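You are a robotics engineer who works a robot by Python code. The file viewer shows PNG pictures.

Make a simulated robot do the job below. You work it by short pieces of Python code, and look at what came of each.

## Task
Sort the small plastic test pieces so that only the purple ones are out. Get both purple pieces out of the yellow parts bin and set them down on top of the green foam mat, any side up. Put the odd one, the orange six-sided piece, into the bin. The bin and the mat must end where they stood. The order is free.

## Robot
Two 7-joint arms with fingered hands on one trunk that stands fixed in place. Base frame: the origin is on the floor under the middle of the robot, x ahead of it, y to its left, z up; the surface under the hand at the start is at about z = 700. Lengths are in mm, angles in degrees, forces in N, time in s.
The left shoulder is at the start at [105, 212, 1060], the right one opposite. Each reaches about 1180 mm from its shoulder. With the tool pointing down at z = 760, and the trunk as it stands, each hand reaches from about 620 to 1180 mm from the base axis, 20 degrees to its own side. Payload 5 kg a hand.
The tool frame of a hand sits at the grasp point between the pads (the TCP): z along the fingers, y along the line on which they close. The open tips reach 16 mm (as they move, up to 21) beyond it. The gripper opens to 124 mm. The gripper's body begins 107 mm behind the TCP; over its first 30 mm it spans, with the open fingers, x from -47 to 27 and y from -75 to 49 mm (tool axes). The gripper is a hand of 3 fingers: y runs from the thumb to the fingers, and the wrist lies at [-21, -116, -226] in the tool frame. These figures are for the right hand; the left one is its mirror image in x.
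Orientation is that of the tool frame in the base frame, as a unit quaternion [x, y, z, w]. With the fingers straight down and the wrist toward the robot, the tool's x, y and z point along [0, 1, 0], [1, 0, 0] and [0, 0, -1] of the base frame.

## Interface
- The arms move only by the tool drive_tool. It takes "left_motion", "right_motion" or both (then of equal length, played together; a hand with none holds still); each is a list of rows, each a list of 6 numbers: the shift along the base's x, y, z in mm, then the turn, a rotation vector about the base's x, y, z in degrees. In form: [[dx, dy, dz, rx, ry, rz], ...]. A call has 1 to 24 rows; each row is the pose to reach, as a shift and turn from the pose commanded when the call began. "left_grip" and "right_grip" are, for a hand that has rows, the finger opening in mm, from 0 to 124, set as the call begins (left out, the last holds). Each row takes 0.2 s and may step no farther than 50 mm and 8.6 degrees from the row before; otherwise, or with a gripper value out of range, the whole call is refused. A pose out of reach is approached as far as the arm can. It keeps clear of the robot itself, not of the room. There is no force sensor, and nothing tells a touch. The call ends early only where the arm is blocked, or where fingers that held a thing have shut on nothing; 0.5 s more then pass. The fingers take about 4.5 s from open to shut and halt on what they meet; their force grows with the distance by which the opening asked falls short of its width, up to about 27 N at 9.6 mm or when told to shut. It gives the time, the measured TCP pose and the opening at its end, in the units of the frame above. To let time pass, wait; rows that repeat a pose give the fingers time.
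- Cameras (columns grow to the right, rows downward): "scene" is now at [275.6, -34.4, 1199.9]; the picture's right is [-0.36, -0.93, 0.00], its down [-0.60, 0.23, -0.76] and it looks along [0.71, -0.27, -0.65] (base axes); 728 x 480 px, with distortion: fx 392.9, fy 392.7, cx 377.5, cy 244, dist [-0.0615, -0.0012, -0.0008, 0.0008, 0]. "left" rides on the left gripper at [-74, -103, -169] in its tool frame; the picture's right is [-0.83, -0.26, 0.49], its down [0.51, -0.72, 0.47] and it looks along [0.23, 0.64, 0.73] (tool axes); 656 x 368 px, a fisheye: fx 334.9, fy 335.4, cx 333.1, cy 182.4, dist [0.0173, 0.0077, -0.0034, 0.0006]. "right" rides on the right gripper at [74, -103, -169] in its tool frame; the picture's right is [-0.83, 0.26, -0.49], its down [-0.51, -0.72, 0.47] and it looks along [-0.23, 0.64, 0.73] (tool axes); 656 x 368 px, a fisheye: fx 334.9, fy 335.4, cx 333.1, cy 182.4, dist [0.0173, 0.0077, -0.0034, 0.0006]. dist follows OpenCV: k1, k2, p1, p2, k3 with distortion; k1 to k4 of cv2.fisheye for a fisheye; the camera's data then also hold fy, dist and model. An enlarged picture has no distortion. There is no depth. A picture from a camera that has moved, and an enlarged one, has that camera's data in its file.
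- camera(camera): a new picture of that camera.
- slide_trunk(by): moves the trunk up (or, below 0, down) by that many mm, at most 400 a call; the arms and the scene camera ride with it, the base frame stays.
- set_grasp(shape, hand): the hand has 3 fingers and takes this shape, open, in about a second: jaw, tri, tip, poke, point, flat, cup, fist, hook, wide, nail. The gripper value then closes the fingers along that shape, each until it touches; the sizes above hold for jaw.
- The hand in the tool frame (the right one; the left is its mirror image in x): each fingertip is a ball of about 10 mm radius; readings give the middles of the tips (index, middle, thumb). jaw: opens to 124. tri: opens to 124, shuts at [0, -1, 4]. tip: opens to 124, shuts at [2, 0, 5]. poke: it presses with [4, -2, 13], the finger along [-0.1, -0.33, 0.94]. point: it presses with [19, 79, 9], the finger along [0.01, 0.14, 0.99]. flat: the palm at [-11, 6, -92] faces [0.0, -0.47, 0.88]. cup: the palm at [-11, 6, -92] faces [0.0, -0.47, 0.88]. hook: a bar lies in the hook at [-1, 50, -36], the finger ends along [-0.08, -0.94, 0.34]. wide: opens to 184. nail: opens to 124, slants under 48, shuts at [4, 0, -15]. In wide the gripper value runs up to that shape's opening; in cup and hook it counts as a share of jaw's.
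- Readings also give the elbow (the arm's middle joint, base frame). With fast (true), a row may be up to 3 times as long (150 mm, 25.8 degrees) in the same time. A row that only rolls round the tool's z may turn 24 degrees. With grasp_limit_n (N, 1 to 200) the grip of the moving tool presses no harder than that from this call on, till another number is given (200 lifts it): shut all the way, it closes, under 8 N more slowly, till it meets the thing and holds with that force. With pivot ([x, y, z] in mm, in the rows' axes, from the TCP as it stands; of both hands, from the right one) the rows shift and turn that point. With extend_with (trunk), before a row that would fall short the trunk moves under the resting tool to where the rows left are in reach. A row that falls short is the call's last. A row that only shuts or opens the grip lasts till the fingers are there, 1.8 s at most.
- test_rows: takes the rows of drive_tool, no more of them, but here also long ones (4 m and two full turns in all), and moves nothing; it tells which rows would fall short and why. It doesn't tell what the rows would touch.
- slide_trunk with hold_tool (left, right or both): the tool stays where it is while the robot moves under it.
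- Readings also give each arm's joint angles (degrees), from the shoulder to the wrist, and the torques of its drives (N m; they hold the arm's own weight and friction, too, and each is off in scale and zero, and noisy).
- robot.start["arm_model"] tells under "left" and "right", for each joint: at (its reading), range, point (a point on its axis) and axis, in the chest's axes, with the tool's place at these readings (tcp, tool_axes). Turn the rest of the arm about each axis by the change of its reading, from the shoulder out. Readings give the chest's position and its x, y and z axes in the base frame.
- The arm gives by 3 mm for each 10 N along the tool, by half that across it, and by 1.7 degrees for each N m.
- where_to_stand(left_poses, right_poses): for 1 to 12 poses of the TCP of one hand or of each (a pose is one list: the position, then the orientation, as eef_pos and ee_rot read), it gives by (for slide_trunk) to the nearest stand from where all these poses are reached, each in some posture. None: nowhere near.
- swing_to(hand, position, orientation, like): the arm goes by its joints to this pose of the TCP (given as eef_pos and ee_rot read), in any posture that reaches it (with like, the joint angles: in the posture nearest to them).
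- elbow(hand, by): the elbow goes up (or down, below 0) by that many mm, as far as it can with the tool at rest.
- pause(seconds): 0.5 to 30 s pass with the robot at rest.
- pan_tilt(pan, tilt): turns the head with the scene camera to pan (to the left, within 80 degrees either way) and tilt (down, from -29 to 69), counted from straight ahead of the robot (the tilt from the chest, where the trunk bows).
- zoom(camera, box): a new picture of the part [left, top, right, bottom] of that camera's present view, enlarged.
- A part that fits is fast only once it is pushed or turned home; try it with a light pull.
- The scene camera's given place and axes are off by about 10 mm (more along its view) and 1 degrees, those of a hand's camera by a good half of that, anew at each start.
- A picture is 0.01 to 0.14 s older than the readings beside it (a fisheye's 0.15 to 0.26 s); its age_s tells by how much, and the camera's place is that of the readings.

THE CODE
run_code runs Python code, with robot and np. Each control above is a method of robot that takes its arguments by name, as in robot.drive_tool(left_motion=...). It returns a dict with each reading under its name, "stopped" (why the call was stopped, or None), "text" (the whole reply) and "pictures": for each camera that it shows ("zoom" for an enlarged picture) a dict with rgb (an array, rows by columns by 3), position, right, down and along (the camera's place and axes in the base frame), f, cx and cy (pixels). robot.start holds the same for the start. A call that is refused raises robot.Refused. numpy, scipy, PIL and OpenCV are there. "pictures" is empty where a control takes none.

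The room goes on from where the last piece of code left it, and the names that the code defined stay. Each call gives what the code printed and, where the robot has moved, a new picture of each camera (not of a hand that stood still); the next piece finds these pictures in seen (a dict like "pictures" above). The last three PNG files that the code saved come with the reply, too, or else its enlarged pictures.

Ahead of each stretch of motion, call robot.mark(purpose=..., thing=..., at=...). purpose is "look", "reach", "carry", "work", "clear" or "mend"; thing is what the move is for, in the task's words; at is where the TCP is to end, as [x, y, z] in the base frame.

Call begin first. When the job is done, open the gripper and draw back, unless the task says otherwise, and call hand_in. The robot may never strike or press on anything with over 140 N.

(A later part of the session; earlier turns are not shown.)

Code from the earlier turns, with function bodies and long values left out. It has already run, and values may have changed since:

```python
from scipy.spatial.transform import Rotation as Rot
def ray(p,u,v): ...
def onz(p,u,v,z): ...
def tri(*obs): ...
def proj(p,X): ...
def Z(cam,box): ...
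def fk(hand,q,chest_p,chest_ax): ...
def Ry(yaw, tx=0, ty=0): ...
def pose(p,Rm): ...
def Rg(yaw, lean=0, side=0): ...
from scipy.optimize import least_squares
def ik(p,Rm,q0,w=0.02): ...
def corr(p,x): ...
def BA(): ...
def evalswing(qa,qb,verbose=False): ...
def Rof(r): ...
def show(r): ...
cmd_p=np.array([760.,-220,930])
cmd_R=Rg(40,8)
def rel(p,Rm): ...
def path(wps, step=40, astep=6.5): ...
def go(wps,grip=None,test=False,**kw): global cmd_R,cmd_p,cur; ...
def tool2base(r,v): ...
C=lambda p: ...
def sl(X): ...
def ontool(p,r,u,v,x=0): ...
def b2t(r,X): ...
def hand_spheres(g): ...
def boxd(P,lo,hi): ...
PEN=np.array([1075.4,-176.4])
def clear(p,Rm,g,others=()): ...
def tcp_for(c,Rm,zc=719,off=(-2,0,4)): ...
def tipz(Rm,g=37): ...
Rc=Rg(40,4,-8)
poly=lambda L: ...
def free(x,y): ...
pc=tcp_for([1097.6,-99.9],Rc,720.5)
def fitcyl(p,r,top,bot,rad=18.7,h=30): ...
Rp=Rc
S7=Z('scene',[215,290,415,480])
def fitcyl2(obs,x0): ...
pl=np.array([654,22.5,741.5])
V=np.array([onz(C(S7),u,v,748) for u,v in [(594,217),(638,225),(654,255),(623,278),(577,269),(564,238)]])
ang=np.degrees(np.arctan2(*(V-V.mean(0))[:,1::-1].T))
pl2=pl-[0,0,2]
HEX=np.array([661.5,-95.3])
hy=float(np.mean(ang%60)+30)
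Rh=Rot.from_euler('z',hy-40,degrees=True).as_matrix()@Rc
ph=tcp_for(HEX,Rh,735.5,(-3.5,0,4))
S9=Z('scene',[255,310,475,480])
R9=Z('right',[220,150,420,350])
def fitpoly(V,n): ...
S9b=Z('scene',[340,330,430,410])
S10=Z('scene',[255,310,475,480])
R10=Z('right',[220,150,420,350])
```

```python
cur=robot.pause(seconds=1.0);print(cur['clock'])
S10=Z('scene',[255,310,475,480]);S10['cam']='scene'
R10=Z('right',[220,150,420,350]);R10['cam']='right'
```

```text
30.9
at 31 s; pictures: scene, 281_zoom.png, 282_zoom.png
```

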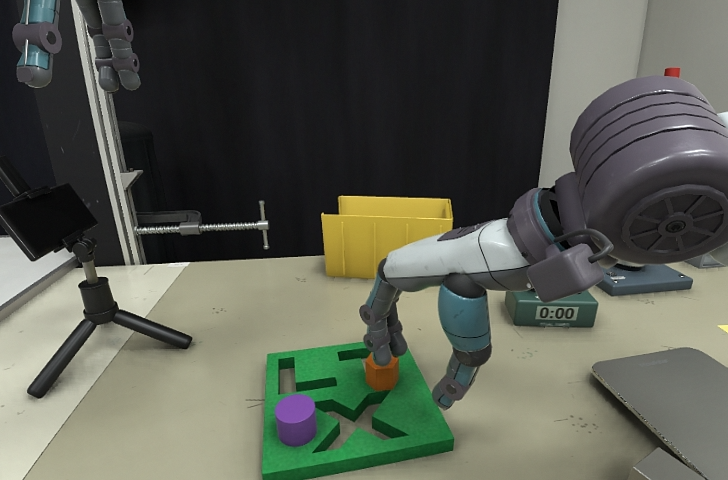

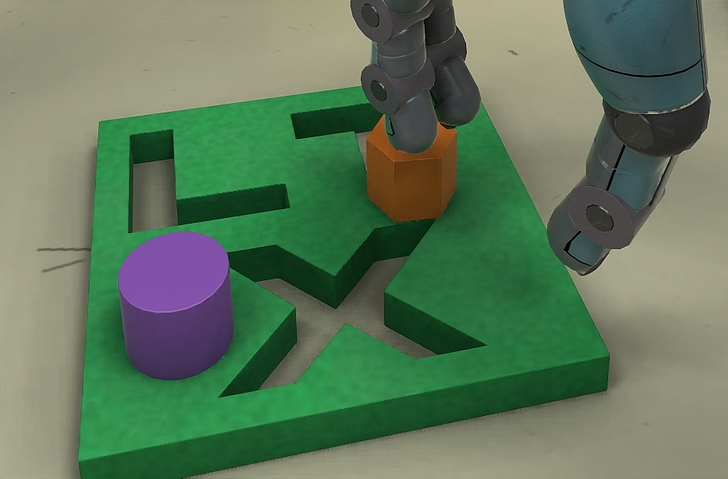

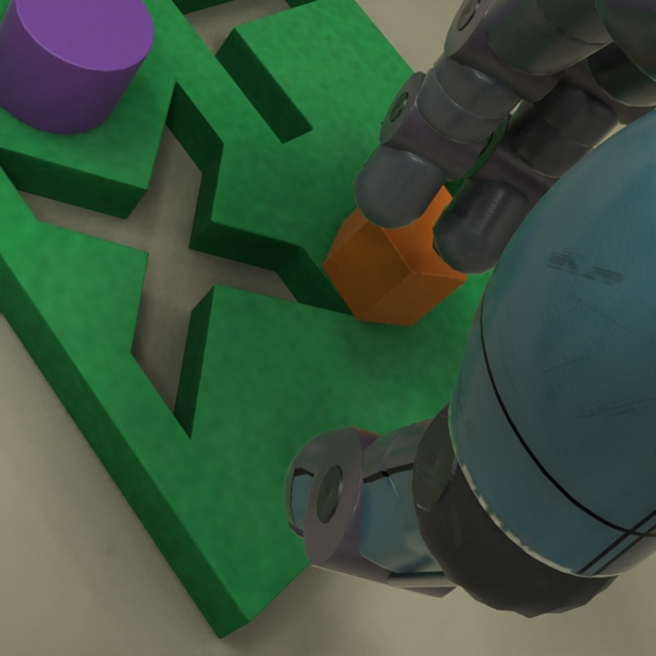

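```python
for n,o in dict(b=[(S10,441,158),(R10,413,272)],a0=[(S10,394,221),(R10,323,264)],b0=[(S10,441,217),(R10,360,321)],c0=[(S10,456,188),(R10,412,326)]).items(): print(n,tri(*[(C(p),u,v) for p,u,v in o]))
print(fitpoly(np.array([onz(C(S10),u,v,748.5) for u,v in [(367,138),(394,162),(441,158),(457,131)]]+[onz(C(S10),u,v,718.5) for u,v in [(368,197),(394,221),(441,217),(456,188)]]),6))
print(fitpoly(np.array([onz(C(R10),u,v,748.5) for u,v in [(413,272),(467,277),(443,186)]]+[onz(C(R10),u,v,718.5) for u,v in [(323,264),(360,321),(412,326)]]),6))
```

```text
b (array([700.1, -80.8, 748.6]), [0.4, 0.4])
a0 (array([699. , -61.6, 720.7]), [0.4, 0.4])
b0 (array([700. , -81.1, 719.5]), [0.5, 0.5])
c0 (array([714.9, -90.1, 720.8]), [0.6, 0.6])
(array([717.7, -71.5]), np.float64(18.82088707236003), np.float64(29.745786647504374), np.float64(0.7420910136973168))
(array([715.7, -71.6]), np.float64(18.16036835376741), np.float64(30.35456359351602), np.float64(1.2498215571736822))
at 31 s; pictures: none, as the robot has not moved
```

```python
HEX=np.array([716.5,-71.5])
Rh=Rot.from_euler('z',20,degrees=True).as_matrix()@Rc
ph=tcp_for(HEX,Rh,736,(-3.5,0,4));print(ph)
robot.mark(purpose='reach',thing='orange six-sided piece',at=list(map(float,ph)))
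go([(ph+[-14,-5,42],Rot.from_euler('z',15,degrees=True).as_matrix()@Rc,20),(ph+[0,0,34],Rh,20)])
S11=Z('scene',[310,310,450,430]);S11['cam']='scene'
R11=Z('right',[250,170,410,330]);R11['cam']='right'
```

```text
[713.2 -70.3 740. ]
stopped None t 32.1
  right_eef_pos [713.2, -69.1, 773.9]
  right_ee_rot [0.254, 0.964, 0.078, 0.009]
  right_finger_gap 50.0
  right_fingertips [[7.8, 33.9, 5.3], [-14.7, 35.0, 4.2], [-0.4, -36.6, 4.0]]
  right_joint angles [140.4, 56.2, -75.9, 121.1, 96.4, -57.5, 7.0]
  right_joint torques [33.16, -2.23, 15.81, -2.58, -0.15, 1.28, 0.54]
  right_elbow [456.0, -591.0, 869.2]
  chest position [149.7, 0.1, 861.4]
  left_eef_pos [761.7, 197.5, 1047.8]
  err [-0.   1.2 -0.1] [0.1 0.  0.2]
at 32 s; pictures: scene, right, 286_zoom.png, 287_zoom.png
```

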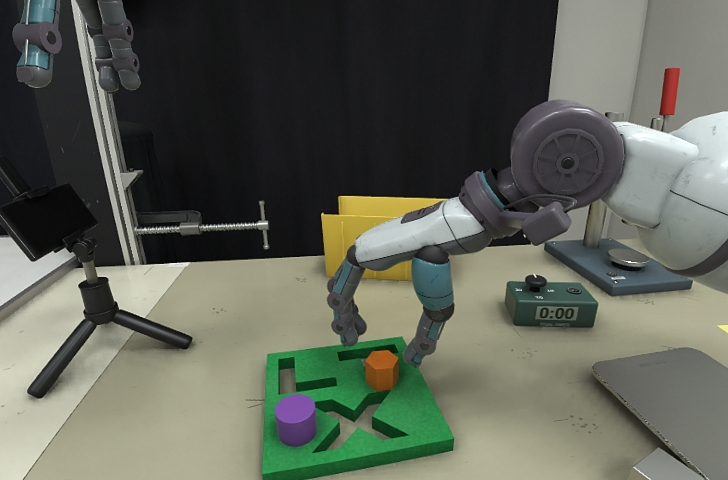

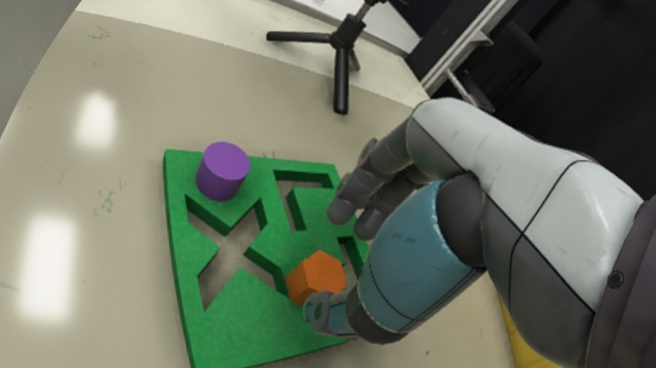

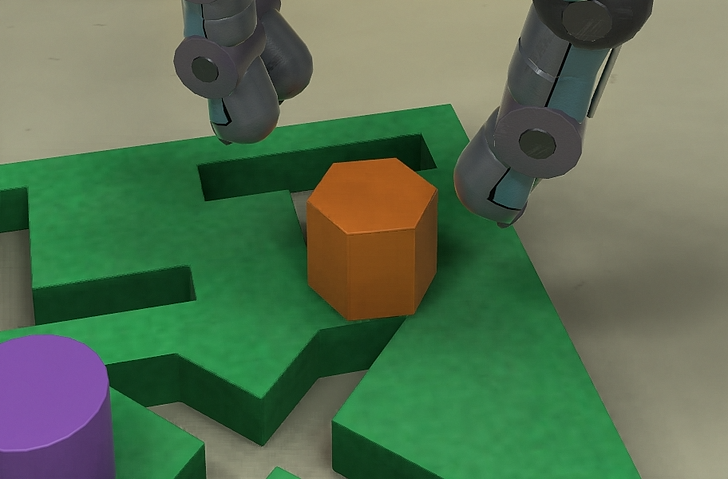

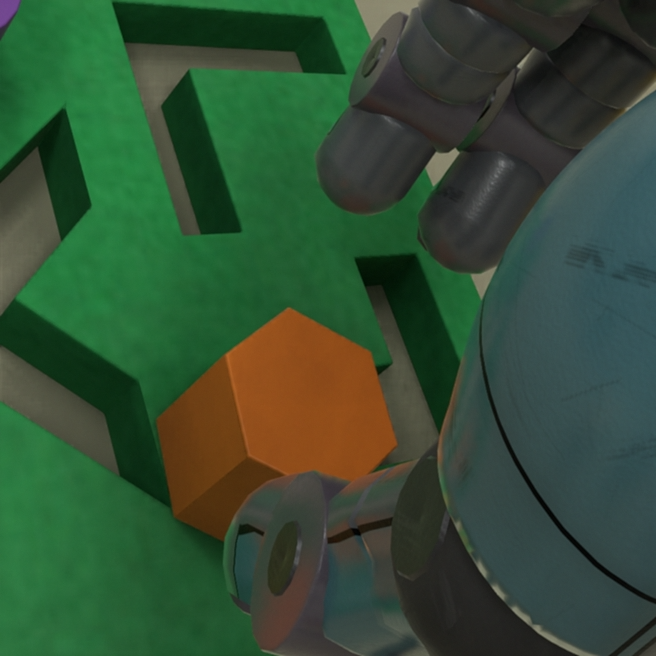

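```python
a=fitpoly(np.array([onz(C(R11),u,v,748.5) for u,v in [(226,355),(289,307),(371,353),(398,444),(248,456)]]),6);print(a)
print(fitpoly(np.array([onz(C(S11),u,v,748.5) for u,v in [(307,200),(334,163),(396,158),(438,191),(414,229),(346,234)]]),6))
if np.linalg.norm(a[0]-HEX)<3.5:
    if go([(ph,Rh,12)]): go([(ph,Rh)],grip=18,grasp_limit_n=10)
    S12=Z('scene',[310,310,450,430]);S12['cam']='scene'
    R12=Z('right',[260,170,420,330]);R12['cam']='right'
```

```text
(array([718.8, -71.4]), np.float64(18.63590751101994), np.float64(30.50204674241749), np.float64(0.29652762845396197))
(array([717.2, -71.4]), np.float64(18.827057138034778), np.float64(28.985762160917403), np.float64(0.4227524285410499))
stopped None t 33.1
  right_eef_pos [713.7, -71.4, 739.5]
  right_ee_rot [0.255, 0.964, 0.078, 0.009]
  right_finger_gap 50.0
  right_fingertips [[7.8, 33.9, 5.3], [-14.7, 35.0, 4.2], [-0.4, -36.6, 4.0]]
  right_joint angles [137.3, 56.9, -76.8, 122.4, 93.2, -55.4, 7.2]
  right_joint torques [32.37, -1.63, 16.1, -2.1, -0.08, 1.43, 0.4]
  right_elbow [454.2, -590.8, 857.6]
  chest position [150.0, -0.1, 861.3]
  left_eef_pos [762.1, 197.2, 1047.5]
  err [ 0.5 -1.1 -0.5] [0.1 0.  0.1]
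stopped None t 34.4
  right_eef_pos [713.5, -71.5, 739.5]
  right_ee_rot [0.256, 0.964, 0.078, 0.011]
  right_finger_gap 29.0
  right_fingertips [[9.0, 23.7, 4.7], [-16.0, 24.6, 4.4], [0.1, -25.4, 2.5]]
  right_joint angles [137.3, 57.0, -76.8, 122.4, 93.2, -55.4, 7.2]
  right_joint torques [32.5, -1.57, 16.13, -1.72, 0.0, 1.43, 0.43]
  right_elbow [454.2, -590.8, 857.6]
  chest position [149.9, 0.0, 861.3]
  left_eef_pos [761.9, 197.3, 1047.6]
  err [ 0.3 -1.2 -0.5] [ 0.  -0.2 -0. ]
at 34 s; pictures: scene, right, 293_zoom.png, 294_zoom.png
```

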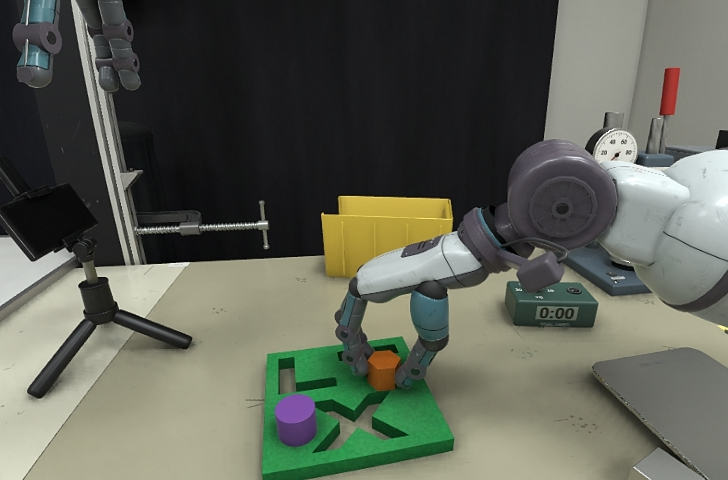

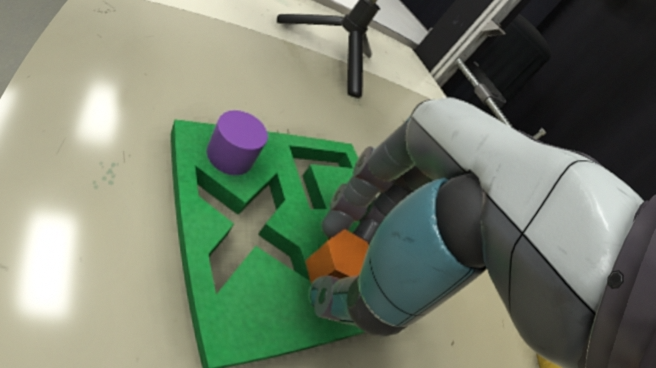

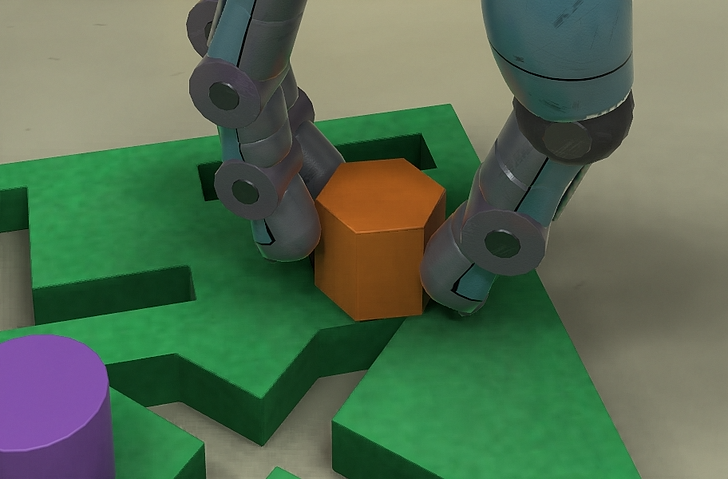

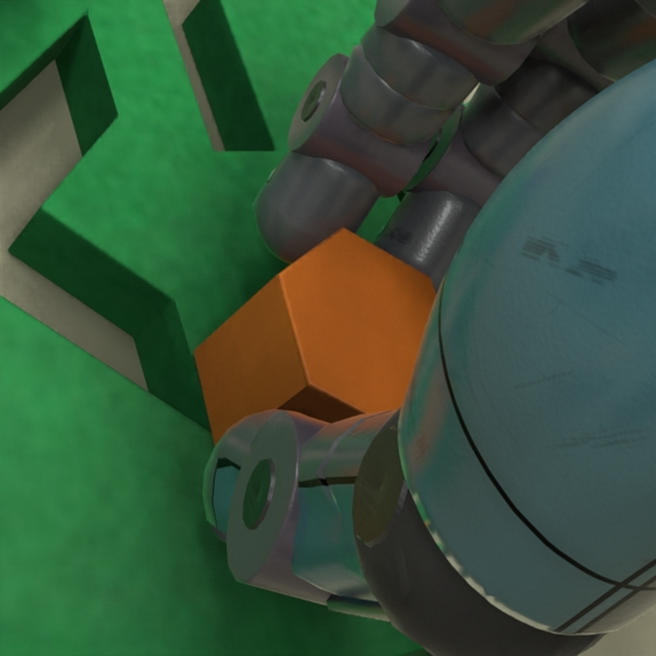

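```python
po=pc.copy();po[2]=723.5
robot.mark(purpose='carry',thing='orange six-sided piece into the yellow bin',at=list(map(float,po)))
go([(ph+[0,0,24],Rh,12),(ph+[20,-1,65],Rh,24),(ph+[90,-6,112],Rot.from_euler('z',14,degrees=True).as_matrix()@Rc,43),([980,-90,876],Rc,45),(po+[-25,2,150],Rc,32),(po+[-2,0,125],Rc,18)])
R13=Z('right',[215,190,395,368]);R13['cam']='right'
L13=Z('left',[425,0,595,135]);L13['cam']='left'
S13=Z('scene',[310,130,470,290]);S13['cam']='scene'
```

```text
stopped None t 37.9
  right_eef_pos [1095.3, -98.9, 849.4]
  right_ee_rot [0.418, 0.905, 0.076, 0.022]
  right_finger_gap 26.5
  right_fingertips [[8.2, 22.8, 5.0], [-15.1, 24.2, 5.2], [-0.2, -26.4, 5.1]]
  right_joint angles [145.1, 24.3, -75.5, 51.6, 96.0, -63.7, -13.5]
  right_joint torques [53.7, -2.29, 12.9, 1.52, 0.41, 1.32, 0.47]
  right_elbow [609.8, -377.2, 917.1]
  chest position [149.0, -0.2, 862.3]
  left_eef_pos [761.7, 197.3, 1047.9]
  err [ 1.4 -0.1  0.9] [0.2 0.  0.1]
at 38 s; pictures: scene, right, 298_zoom.png, 299_zoom.png, 300_zoom.png
```

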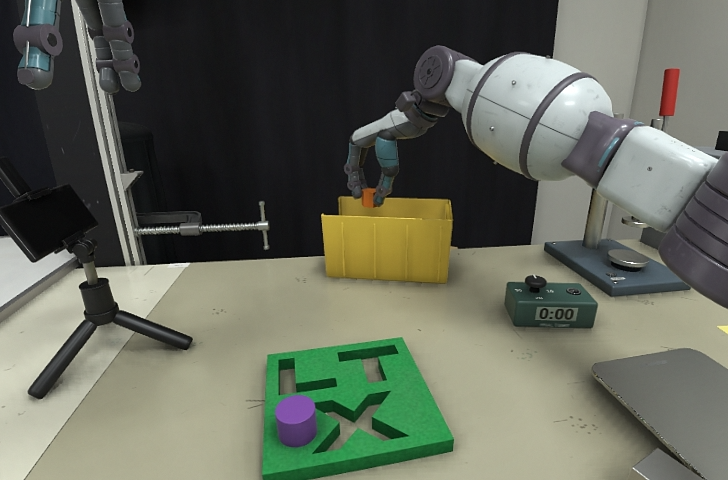

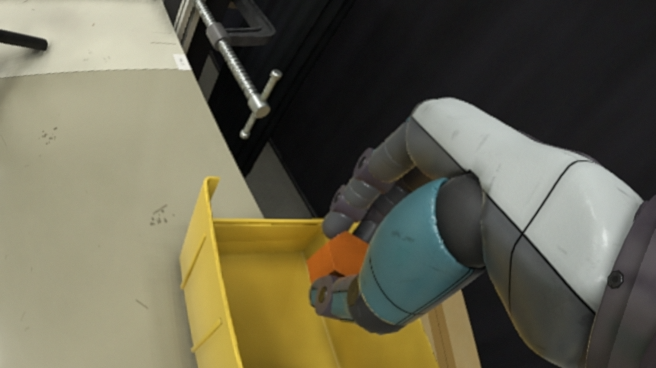

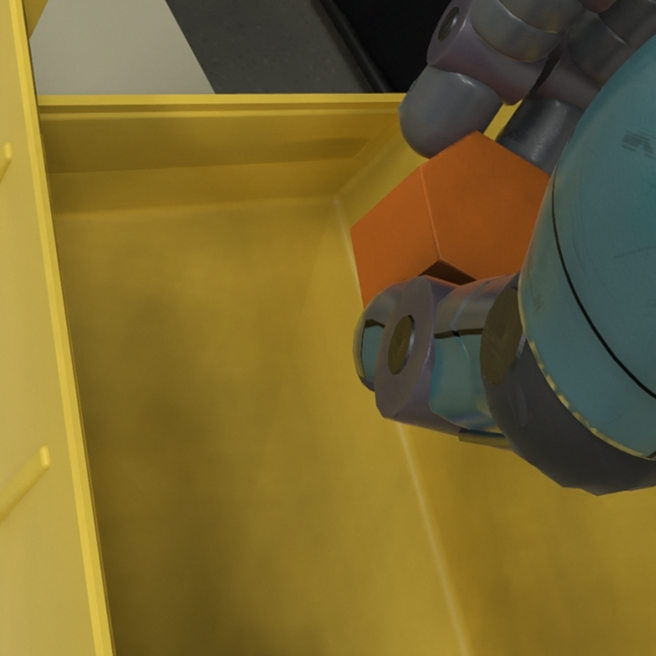

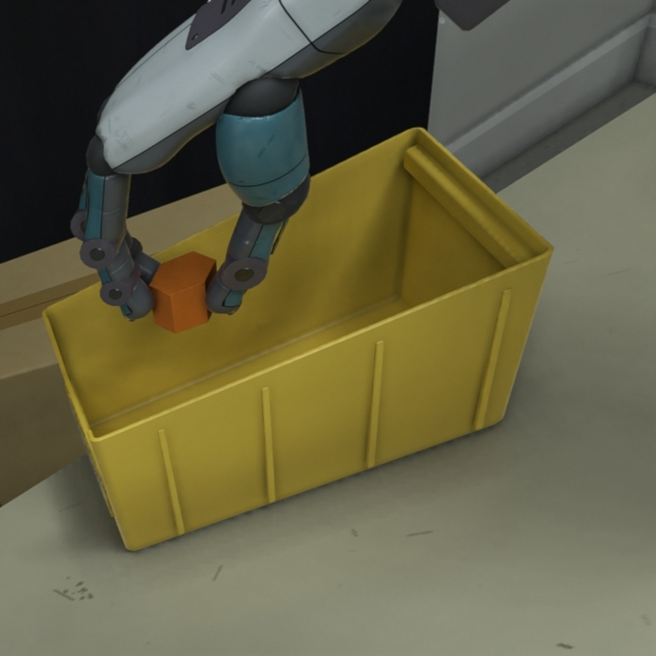

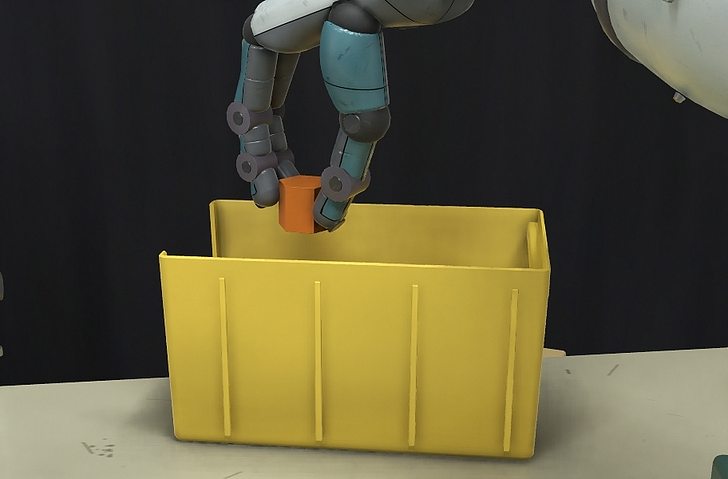

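```python
po[2]=724
if go([(po+[0,0,28],Rc,25),(po+[0,0,6],Rc,12),(po,Rc,6.5)]):
    robot.mark(purpose='clear',thing='orange six-sided piece in the bin',at=list(map(float,po+[0,0,45])))
    go([(po,Rc)],grip=48)
ORG=np.array([1100,-101.])
for yaw,lean,side in [(35,6,0),(35,8,0),(38,7,0),(38,5,0),(35,7,-3),(38,6,-3),(32,9,0),(40,4,-8)]:
    Rm=Rg(yaw,lean,side);p=tcp_for(PEN+[0.5,-1],Rm,719,(-2,0,4))
    cam=p+Rm@[74,-103,-169];s=sl(cam)[0]
    vis=[round(-70+(-70-s)/(cam[2]+dz-826)*(826-733)) for dz in (45,60,75)]
    print(yaw,lean,side,tipz(Rm),clear(p,Rm,48,[ORG]),vis)
```

```text
stopped None t 39.8
  right_eef_pos [1095.2, -99.2, 725.9]
  right_ee_rot [0.418, 0.905, 0.076, 0.026]
  right_finger_gap 26.8
  right_fingertips [[7.9, 19.4, 5.7], [-15.1, 24.2, 5.2], [-0.1, -22.6, 3.4]]
  right_joint angles [137.5, 27.7, -78.5, 58.2, 94.1, -54.9, -12.3]
  right_joint torques [49.32, -2.75, 12.48, 1.09, 0.07, 0.8, 0.44]
  right_elbow [603.7, -405.6, 858.5]
  chest position [148.9, -0.2, 862.0]
  left_eef_pos [761.7, 197.3, 1048.0]
  err [-0.7 -0.4  1.9] [ 0.  -0.4  0.1]
stopped None t 41.6
  right_eef_pos [1095.5, -98.6, 724.6]
  right_ee_rot [0.419, 0.905, 0.075, 0.023]
  right_finger_gap 51.6
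  right_fingertips [[8.0, 34.3, 5.4], [-16.5, 34.7, 4.5], [0.2, -38.2, 3.1]]
  right_joint angles [137.6, 27.5, -78.5, 57.9, 94.2, -55.2, -12.3]
  right_joint torques [47.9, -1.61, 11.49, 1.12, -0.05, 0.29, 0.27]
  right_elbow [604.5, -401.3, 861.0]
  chest position [148.8, -0.1, 862.0]
  left_eef_pos [761.6, 197.5, 1048.0]
  err [-0.4  0.2  0.6] [ 0. -0.  0.]
35 6 0 [ 0.5  2.2 -1.2] {'near': 15.0, 'far': 5.0, 'back': 18.9, 'rail': 13.3, 'lip': 82.8, 'fl1': 115.9, 'fl2': 91.3, 'o0': 9.9} [-4, -13, -20]
35 8 0 [ 0.9  3.2 -1.9] {'near': 12.0, 'far': 7.0, 'back': 18.9, 'rail': 13.5, 'lip': 82.8, 'fl1': 114.7, 'fl2': 91.6, 'o0': 9.7} [5, -5, -13]
38 7 0 [ 0.5  2.6 -1.4] {'near': 15.1, 'far': 8.3, 'back': 17.3, 'rail': 11.8, 'lip': 81.8, 'fl1': 112.5, 'fl2': 89.5, 'o0': 8.0} [-1, -11, -18]
38 5 0 [ 0.2  1.7 -0.7] {'near': 18.1, 'far': 6.3, 'back': 17.3, 'rail': 11.7, 'lip': 81.8, 'fl1': 113.7, 'fl2': 89.2, 'o0': 8.1} [-10, -18, -24]
35 7 -3 [ 2.2  3.3 -2.7] {'near': 13.9, 'far': 6.2, 'back': 15.4, 'rail': 9.6, 'lip': 85.4, 'fl1': 117.1, 'fl2': 94.2, 'o0': 10.6} [2, -8, -16]
38 6 -3 [ 1.8  2.9 -2.2] {'near': 17.0, 'far': 7.5, 'back': 13.7, 'rail': 7.9, 'lip': 84.4, 'fl1': 114.9, 'fl2': 92.1, 'o0': 8.9} [-5, -13, -20]
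32 9 0 [ 1.3  3.7 -2.4] {'near': 9.1, 'far': 5.9, 'back': 20.7, 'rail': 15.2, 'lip': 84.0, 'fl1': 115.8, 'fl2': 93.9, 'o0': 11.6} [12, 0, -9]
40 4 -8 [ 4.   3.2 -3.6] {'near': 20.7, 'far': 7.4, 'back': 7.0, 'rail': 1.3, 'lip': 88.4, 'fl1': 117.6, 'fl2': 95.4, 'o0': 10.9} [-11, -19, -26]
at 42 s; pictures: scene, right
```

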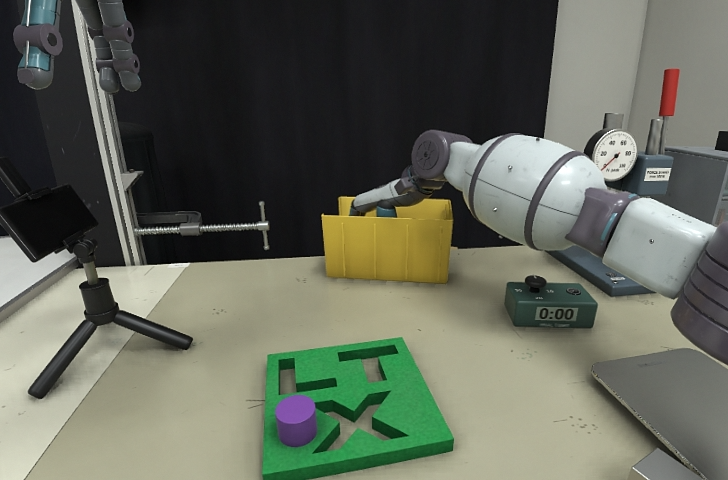

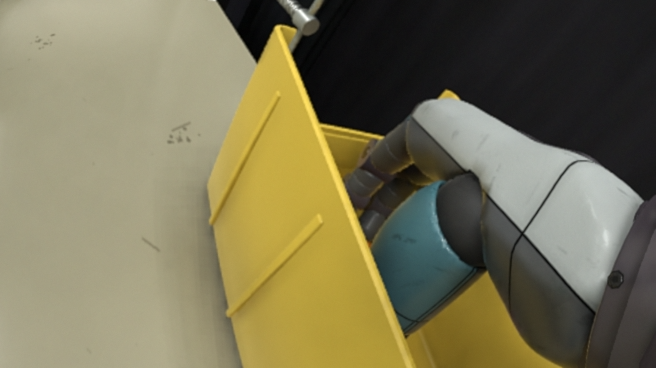

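```python
Rq=Rg(38,7,0);pq=tcp_for(PEN+[0.5,-1],Rq,720,(-2,0,4));print(pq)
Rmid=Rg(39.5,4.7,-6)
wps=[(po+[0,0,42],Rc,15),(po+[-4,-14,58],Rmid,25),(pq+[0,0,58],Rq,24)]
p_,R_=cmd_p,cmd_R
for row in path(wps):
    o=clear(p_+row[:3],Rot.from_rotvec(np.radians(row[3:])).as_matrix()@R_,51,[ORG,PEN]);print(o)
robot.mark(purpose='reach',thing='five-sided purple piece in the bin',at=list(map(float,pq)))
go(wps)
R14=Z('right',[230,140,420,340]);R14['cam']='right'
L14=Z('left',[425,0,595,135]);L14['cam']='left'
```

```text
[1074.2 -175.7  723.8]
{'near': 20.8, 'far': 6.9, 'back': 68.5, 'rail': 67.0, 'lip': 10.7, 'fl1': 65.8, 'fl2': 19.6, 'o0': 6.1, 'o1': 17.8}
{'near': 20.8, 'far': 6.9, 'back': 77.1, 'rail': 77.0, 'lip': 10.8, 'fl1': 67.5, 'fl2': 19.6, 'o0': 11.2, 'o1': 26.7}
{'near': 20.8, 'far': 6.9, 'back': 86.8, 'rail': 78.2, 'lip': 12.3, 'fl1': 67.5, 'fl2': 19.6, 'o0': 20.4, 'o1': 32.8}
{'near': 22.0, 'far': 9.6, 'back': 75.8, 'rail': 68.8, 'lip': 31.8, 'fl1': 73.9, 'fl2': 31.4, 'o0': 38.7, 'o1': 36.6}
{'near': 21.1, 'far': 9.4, 'back': 56.9, 'rail': 50.7, 'lip': 50.1, 'fl1': 85.6, 'fl2': 50.0, 'o0': 37.5, 'o1': 31.9}
{'near': 20.3, 'far': 9.2, 'back': 38.4, 'rail': 31.1, 'lip': 70.2, 'fl1': 97.8, 'fl2': 69.3, 'o0': 37.0, 'o1': 32.2}
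{'near': 19.4, 'far': 8.9, 'back': 19.2, 'rail': 10.2, 'lip': 91.0, 'fl1': 112.4, 'fl2': 89.2, 'o0': 43.4, 'o1': 36.3}
stopped None t 43.5
  right_eef_pos [1076.4, -175.4, 781.4]
  right_ee_rot [0.438, 0.897, 0.014, 0.061]
  right_finger_gap 49.5
  right_fingertips [[8.0, 34.3, 5.4], [-16.5, 34.7, 4.5], [0.4, -35.0, 3.2]]
  right_joint angles [143.2, 33.0, -80.3, 63.1, 89.4, -61.9, -9.6]
  right_joint torques [51.55, -3.41, 15.04, 0.33, 0.21, 1.18, 0.42]
  right_elbow [582.7, -444.7, 892.9]
  chest position [151.0, -0.2, 860.6]
  left_eef_pos [762.4, 197.2, 1047.5]
  err [ 2.2  0.3 -0.4] [ 0.3 -0.2 -0. ]
at 44 s; pictures: scene, right, 309_zoom.png, 310_zoom.png
```

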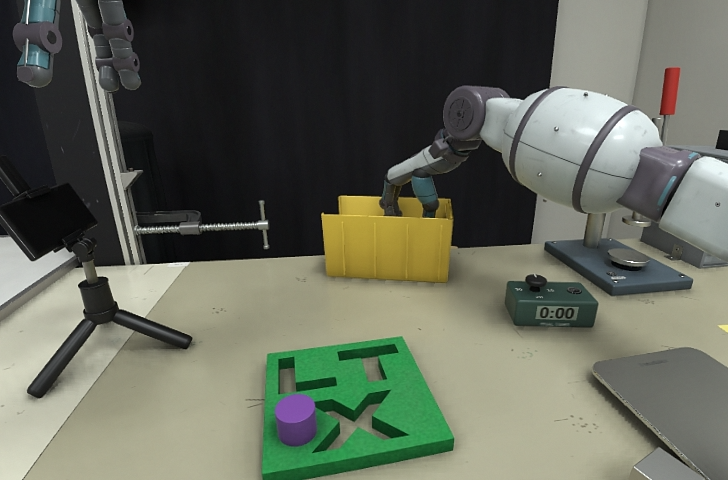

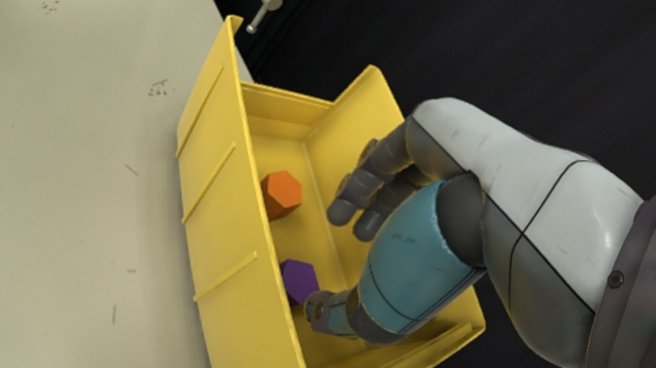

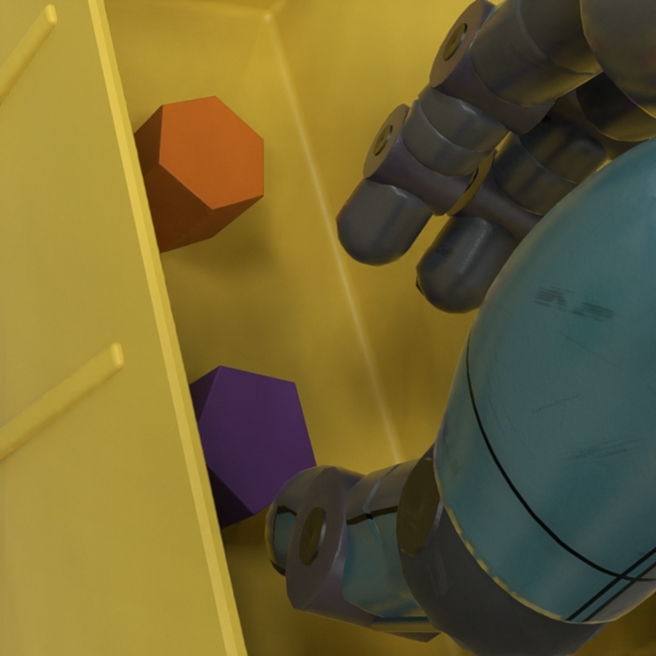

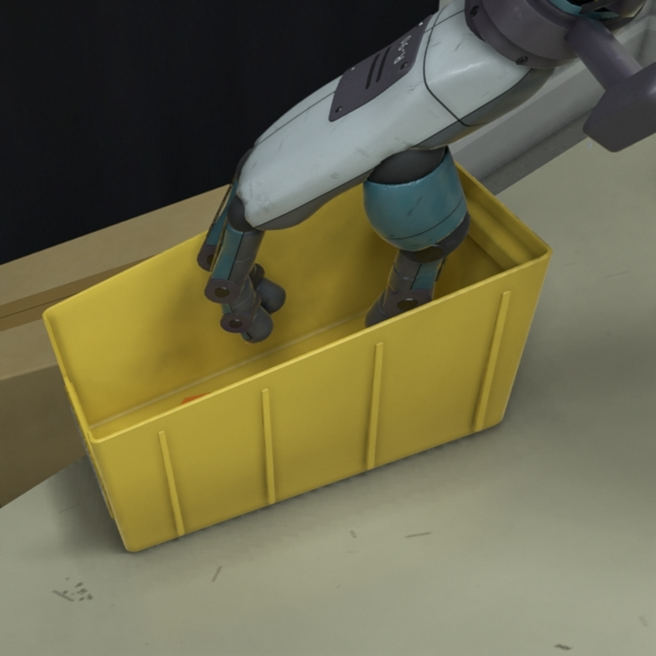

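```python
for z in (731,733.5):
    a=fitpoly(np.array([onz(C(R14),u,v,z) for u,v in [(221,366),(296,382),(254,514)]]),5)
    b=fitpoly(np.array([onz(C(R14),u,v,z) for u,v in [(163,105),(215,96),(264,139),(264,197),(212,210),(160,163)]]),6);print(z,a,b)
PEN2=(a[0]*2+PEN)/3
pq=tcp_for(PEN2,Rq,721.5,(-2,0,4))-[0.7,0,0];print(pq,clear(pq,Rq,49,[b[0]]))
if np.linalg.norm(a[0]-PEN)<5:
    robot.mark(purpose='reach',thing='five-sided purple piece in the bin',at=list(map(float,pq)))
    if go([(pq+[0,0,20],Rq,20),(pq,Rq,10.5)]): go([(pq,Rq)],grip=16,grasp_limit_n=10)
    L15=Z('left',[425,0,595,135]);L15['cam']='left'
```

```text
731 (array([1078. , -179.5]), np.float64(18.984122150004737), np.float64(19.912203035233688), np.float64(0.21484870337195616)) (array([1107.2, -105.8]), np.float64(19.027410097336247), np.float64(57.71519938869854), np.float64(0.4262724325921248))
733.5 (array([1076.3, -179.4]), np.float64(18.759916616163828), np.float64(19.912203097676738), np.float64(0.2123113055146888)) (array([1105.1, -106.6]), np.float64(18.802693325657806), np.float64(57.71519938935201), np.float64(0.4212380863859124))
[1073.6 -176.7  725.3] {'near': 14.7, 'far': 8.4, 'back': 16.0, 'rail': 10.3, 'lip': 82.8, 'fl1': 113.1, 'fl2': 90.5, 'o0': 3.7}
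stopped None t 44.9
  right_eef_pos [1074.4, -176.2, 726.0]
  right_ee_rot [0.438, 0.897, 0.014, 0.061]
  right_finger_gap 49.6
  right_fingertips [[8.0, 34.3, 5.4], [-16.5, 34.7, 4.5], [0.4, -35.0, 3.2]]
  right_joint angles [139.5, 34.5, -81.4, 65.9, 87.8, -58.0, -8.5]
  right_joint torques [50.78, -2.22, 15.75, 0.63, 0.17, 1.19, 0.44]
  right_elbow [577.9, -454.9, 867.3]
  chest position [150.9, 0.4, 862.2]
  left_eef_pos [762.0, 197.4, 1047.8]
  err [0.8 0.5 0.7] [ 0.3 -0.2 -0. ]
stopped None t 46.4
  right_eef_pos [1074.6, -176.4, 725.9]
  right_ee_rot [0.439, 0.897, 0.015, 0.06]
  right_finger_gap 24.3
  right_fingertips [[9.2, 21.2, 5.3], [-15.5, 19.3, 5.5], [0.3, -24.4, 3.8]]
  right_joint angles [139.5, 34.5, -81.4, 65.9, 87.8, -58.0, -8.5]
  right_joint torques [50.87, -3.11, 16.02, 0.67, 0.12, 1.14, 0.43]
  right_elbow [577.9, -454.9, 867.3]
  chest position [151.1, 0.4, 862.2]
  left_eef_pos [762.3, 197.4, 1047.6]
  err [1.  0.3 0.6] [ 0.4 -0.2 -0.1]
at 46 s; pictures: scene, right, 316_zoom.png
```

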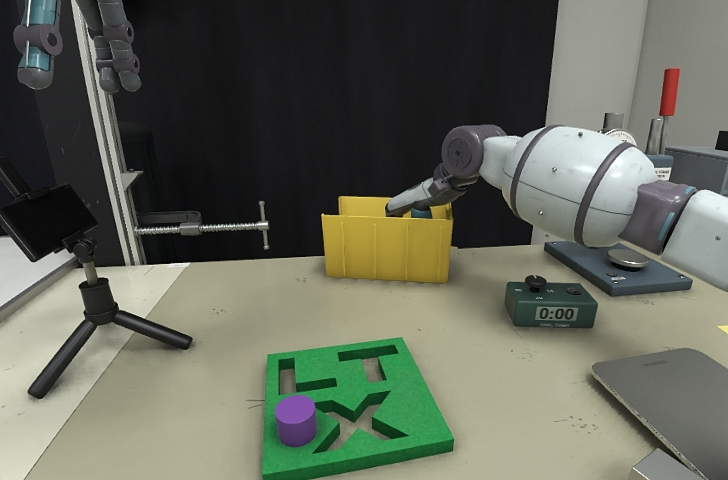

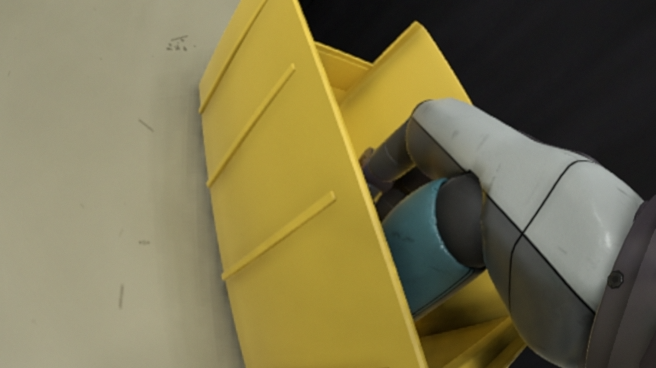

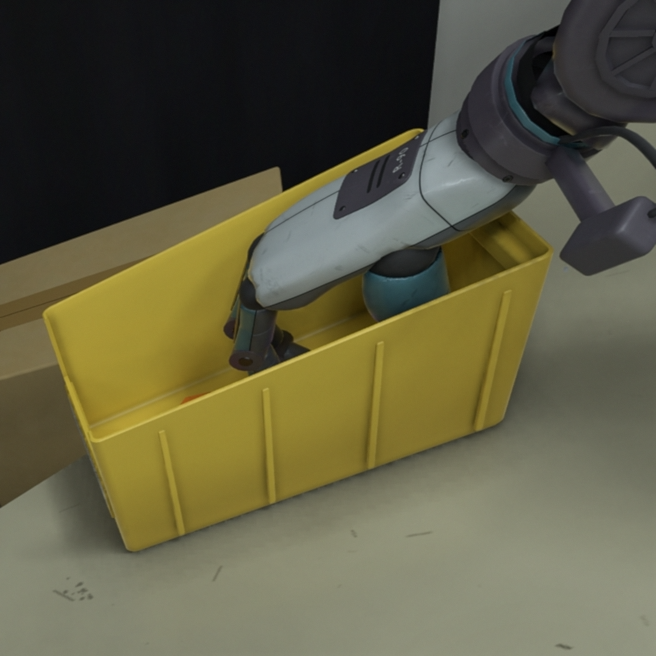

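```python
pm=tcp_for([668,-93.5],Rq,736.5,(-3,-1,4));pm[2]=740.5;print(pm)
robot.mark(purpose='carry',thing='five-sided purple piece onto the green foam mat',at=list(map(float,pm)))
go([(pq+[0,0,24],Rq,12),(pq+[0,5,125],Rq,26),(pq+[-22,12,150],Rq,36),(pq+[-72,22,155],Rq,30),([770,-110,845],Rq,42),(pm+[25,-4,65],Rq,35),(pm+[0,0,26],Rq,20)])
R16=Z('right',[230,170,420,360]);R16['cam']='right'
S16=Z('scene',[255,310,475,480]);S16['cam']='scene'
```

```text
[666.5 -90.4 740.5]
stopped None t 51.0
  right_eef_pos [665.6, -88.7, 767.9]
  right_ee_rot [0.437, 0.897, 0.01, 0.06]
  right_finger_gap 23.5
  right_fingertips [[8.1, 20.9, 4.7], [-15.0, 19.5, 4.9], [0.3, -24.4, 3.8]]
  right_joint angles [146.9, 56.4, -79.0, 134.5, 75.7, -72.3, 42.5]
  right_joint torques [28.99, -4.16, 14.11, -4.24, -0.84, 0.95, 0.46]
  right_elbow [453.7, -592.3, 899.5]
  chest position [149.7, -0.4, 861.2]
  left_eef_pos [762.2, 197.2, 1047.7]
  err [-0.9  1.7  1.4] [-0.1  0.1  0. ]
at 51 s; pictures: scene, right, 320_zoom.png, 321_zoom.png
```

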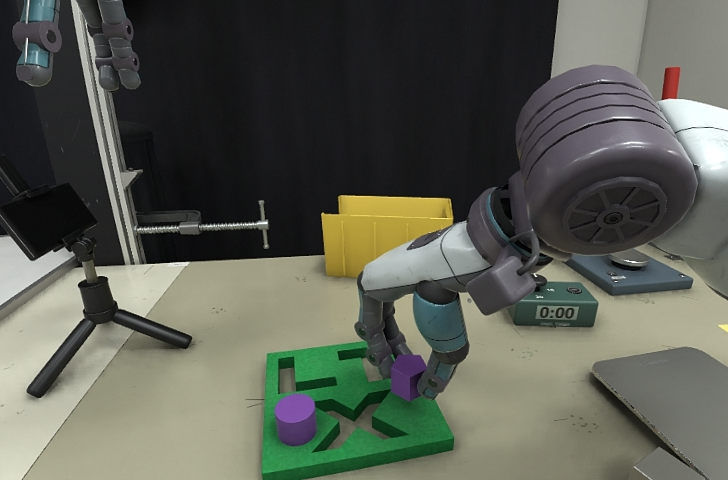

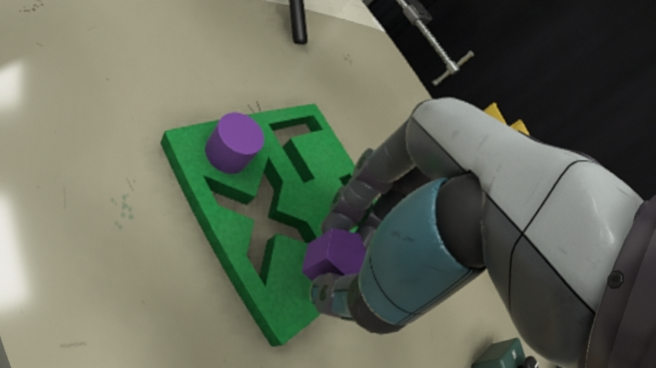

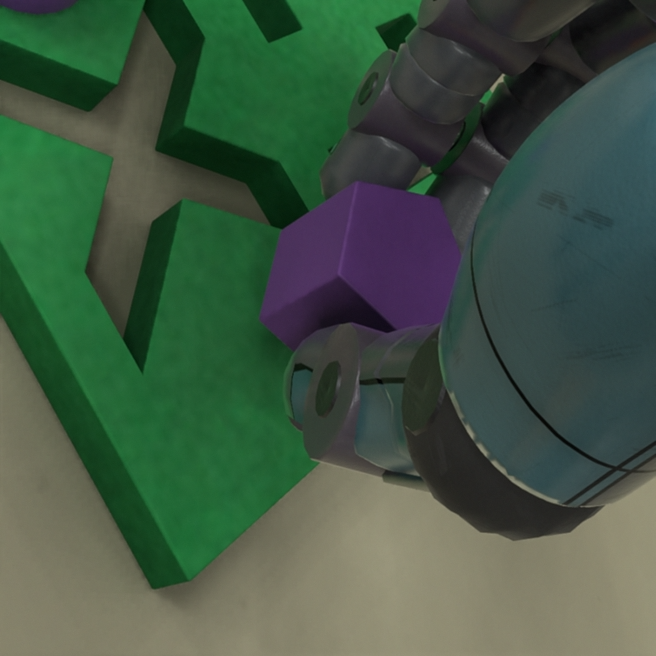

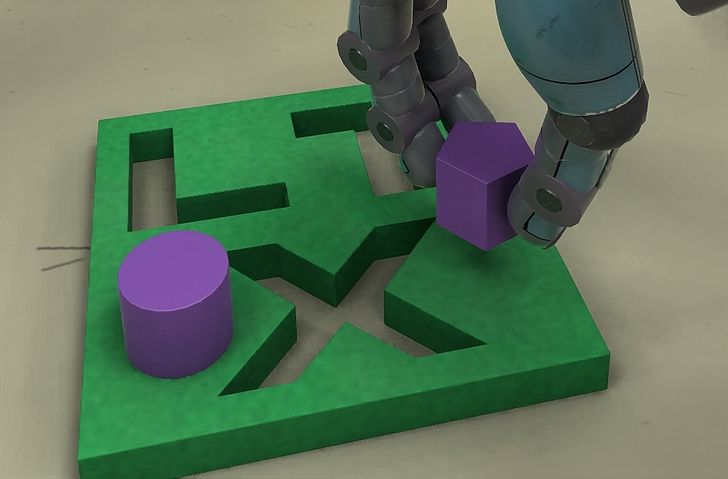

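```python
for n,o in dict(a=[(S16,436,158),(R16,356,182)],b=[(S16,487,183),(R16,339,275)],e=[(S16,456,122),(R16,439,198)],a0=[(S16,437,222),(R16,280,230)],b0=[(S16,485,250),(R16,261,318)],NR=[(S16,610,353),(R16,190,580)]).items(): print(n,tri(*[(C(p),u,v) for p,u,v in o]))
a=fitpoly(np.array([onz(C(S16),u,v,775) for u,v in [(436,158),(487,183),(456,122),(515,123)]]),5);print(a)
off=a[0]-np.array(cur['right_eef_pos'][:2]);print(off)
pm=np.array([*(np.array([669,-93])-off),739.5]);print(pm)
assert np.linalg.norm(pm[:2]-cmd_p[:2])<7
go([(pm+[0,0,6],Rq,11),(pm,Rq,6.5)])
S17=Z('scene',[365,360,475,460]);S17['cam']='scene'
```

```text
a (array([663.6, -72. , 777.8]), [0.3, 0.3])
b (array([647.9, -86.9, 778.2]), [0.5, 0.5])
e (array([682. , -82.6, 778.8]), [0.4, 0.4])
a0 (array([662.1, -72.2, 751. ]), [0.4, 0.4])
b0 (array([649.2, -87.1, 748.1]), [0.6, 0.6])
NR (array([ 626.1, -126.9,  719. ]), [0.9, 0.9])
(array([669.5, -91.7]), np.float64(18.982344634290232), np.float64(25.583225513108857), np.float64(0.2745580286816631))
[ 3.9 -3. ]
[665.1 -90.  739.5]
stopped None t 52.0
  right_eef_pos [664.9, -90.7, 741.2]
  right_ee_rot [0.437, 0.897, 0.011, 0.06]
  right_finger_gap 23.5
  right_fingertips [[8.1, 20.9, 4.7], [-15.0, 19.5, 4.9], [0.3, -24.4, 3.8]]
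  right_joint angles [144.2, 57.0, -79.9, 135.9, 72.3, -71.2, 43.4]
  right_joint torques [29.09, -3.74, 13.97, -3.61, -0.94, 0.87, 0.43]
  right_elbow [449.3, -591.9, 884.6]
  chest position [149.8, -0.4, 861.2]
  left_eef_pos [762.3, 197.3, 1047.5]
  err [-0.2 -0.7  1.7] [-0.   0.   0.1]
at 52 s; pictures: scene, right, 325_zoom.png
```

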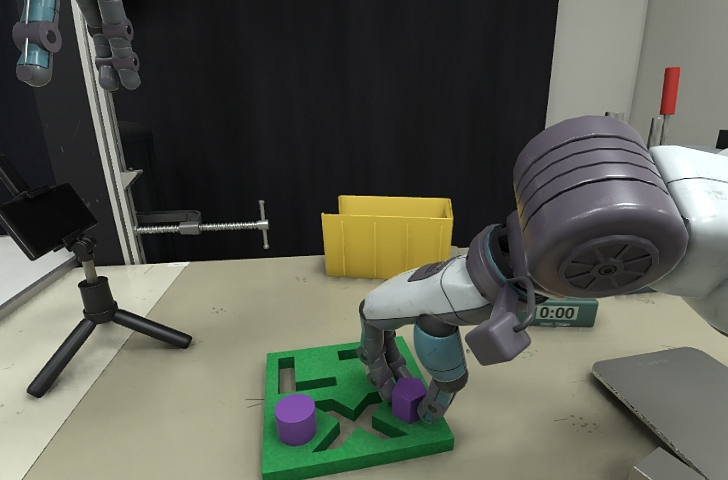

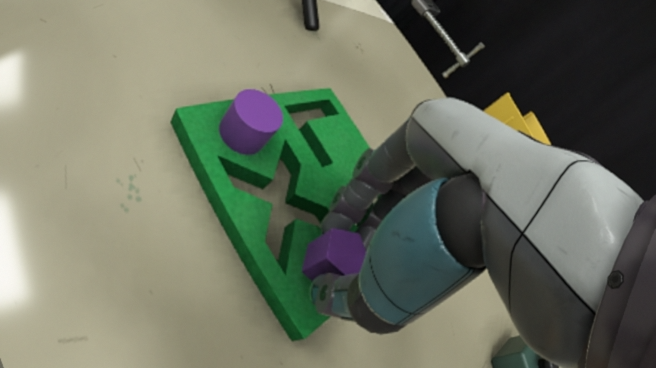

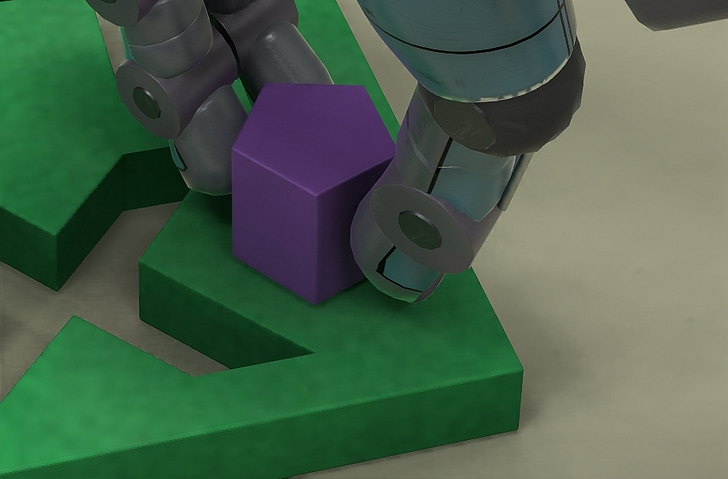

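```python
robot.mark(purpose='clear',thing='five-sided purple piece on the mat',at=[700,-190,910])
go([(pm-[0,0,1.5],Rq)]);go([(pm-[0,0,1.5],Rq)],grip=56)
go([(pm+[0,0,45],Rq,16),(pm+[5,-15,90],Rq,25),([700,-190,910],Rq,32)])
S18=Z('scene',[245,180,475,480]);S18['cam']='scene'
L18=Z('left',[425,0,595,135]);L18['cam']='left'
L18m=Z('left',[500,185,656,368]);L18m['cam']='left'
```

```text
stopped None t 52.5
  right_eef_pos [664.9, -89.9, 738.8]
  right_ee_rot [0.437, 0.897, 0.011, 0.06]
  right_finger_gap 23.5
  right_fingertips [[8.1, 20.9, 4.7], [-15.0, 19.5, 4.9], [0.3, -24.4, 3.8]]
  right_joint angles [144.0, 57.0, -80.0, 135.8, 72.1, -71.1, 43.3]
  right_joint torques [29.44, -3.43, 13.65, -3.54, -0.84, 0.65, 0.41]
  right_elbow [451.4, -595.3, 885.8]
  chest position [149.6, -0.4, 861.2]
  left_eef_pos [762.1, 197.3, 1047.7]
  err [-0.2  0.1  0.8] [-0.   0.   0.1]
stopped None t 54.1
  right_eef_pos [665.1, -90.5, 738.3]
  right_ee_rot [0.437, 0.897, 0.01, 0.059]
  right_finger_gap 54.3
  right_fingertips [[9.1, 36.3, 4.9], [-15.0, 37.4, 5.0], [-0.2, -38.5, 4.2]]
  right_joint angles [143.9, 57.0, -80.0, 135.8, 72.0, -71.1, 43.3]
  right_joint torques [29.58, -3.91, 13.87, -3.9, -0.9, 0.8, 0.45]
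  right_elbow [451.4, -595.3, 885.8]
  chest position [149.7, -0.4, 861.2]
  left_eef_pos [762.2, 197.3, 1047.6]
  err [ 0.  -0.5  0.3] [-0.1  0.2  0. ]
stopped None t 56.4
  right_eef_pos [702.6, -190.3, 909.4]
  right_ee_rot [0.438, 0.897, 0.01, 0.059]
  right_finger_gap 54.3
  right_fingertips [[9.1, 36.3, 4.9], [-15.0, 37.4, 5.0], [-0.2, -38.5, 4.2]]
  right_joint angles [150.8, 61.4, -66.7, 120.5, 92.9, -80.8, 23.0]
  right_joint torques [29.64, -6.87, 13.48, -5.3, -0.69, 1.03, 0.46]
  right_elbow [411.3, -615.4, 922.4]
  chest position [150.4, 0.2, 862.1]
  left_eef_pos [762.4, 197.4, 1047.4]
  err [ 2.6 -0.3 -0.6] [-0.1  0.2 -0.1]
at 56 s; pictures: scene, right, 333_zoom.png, 334_zoom.png, 335_zoom.png
```

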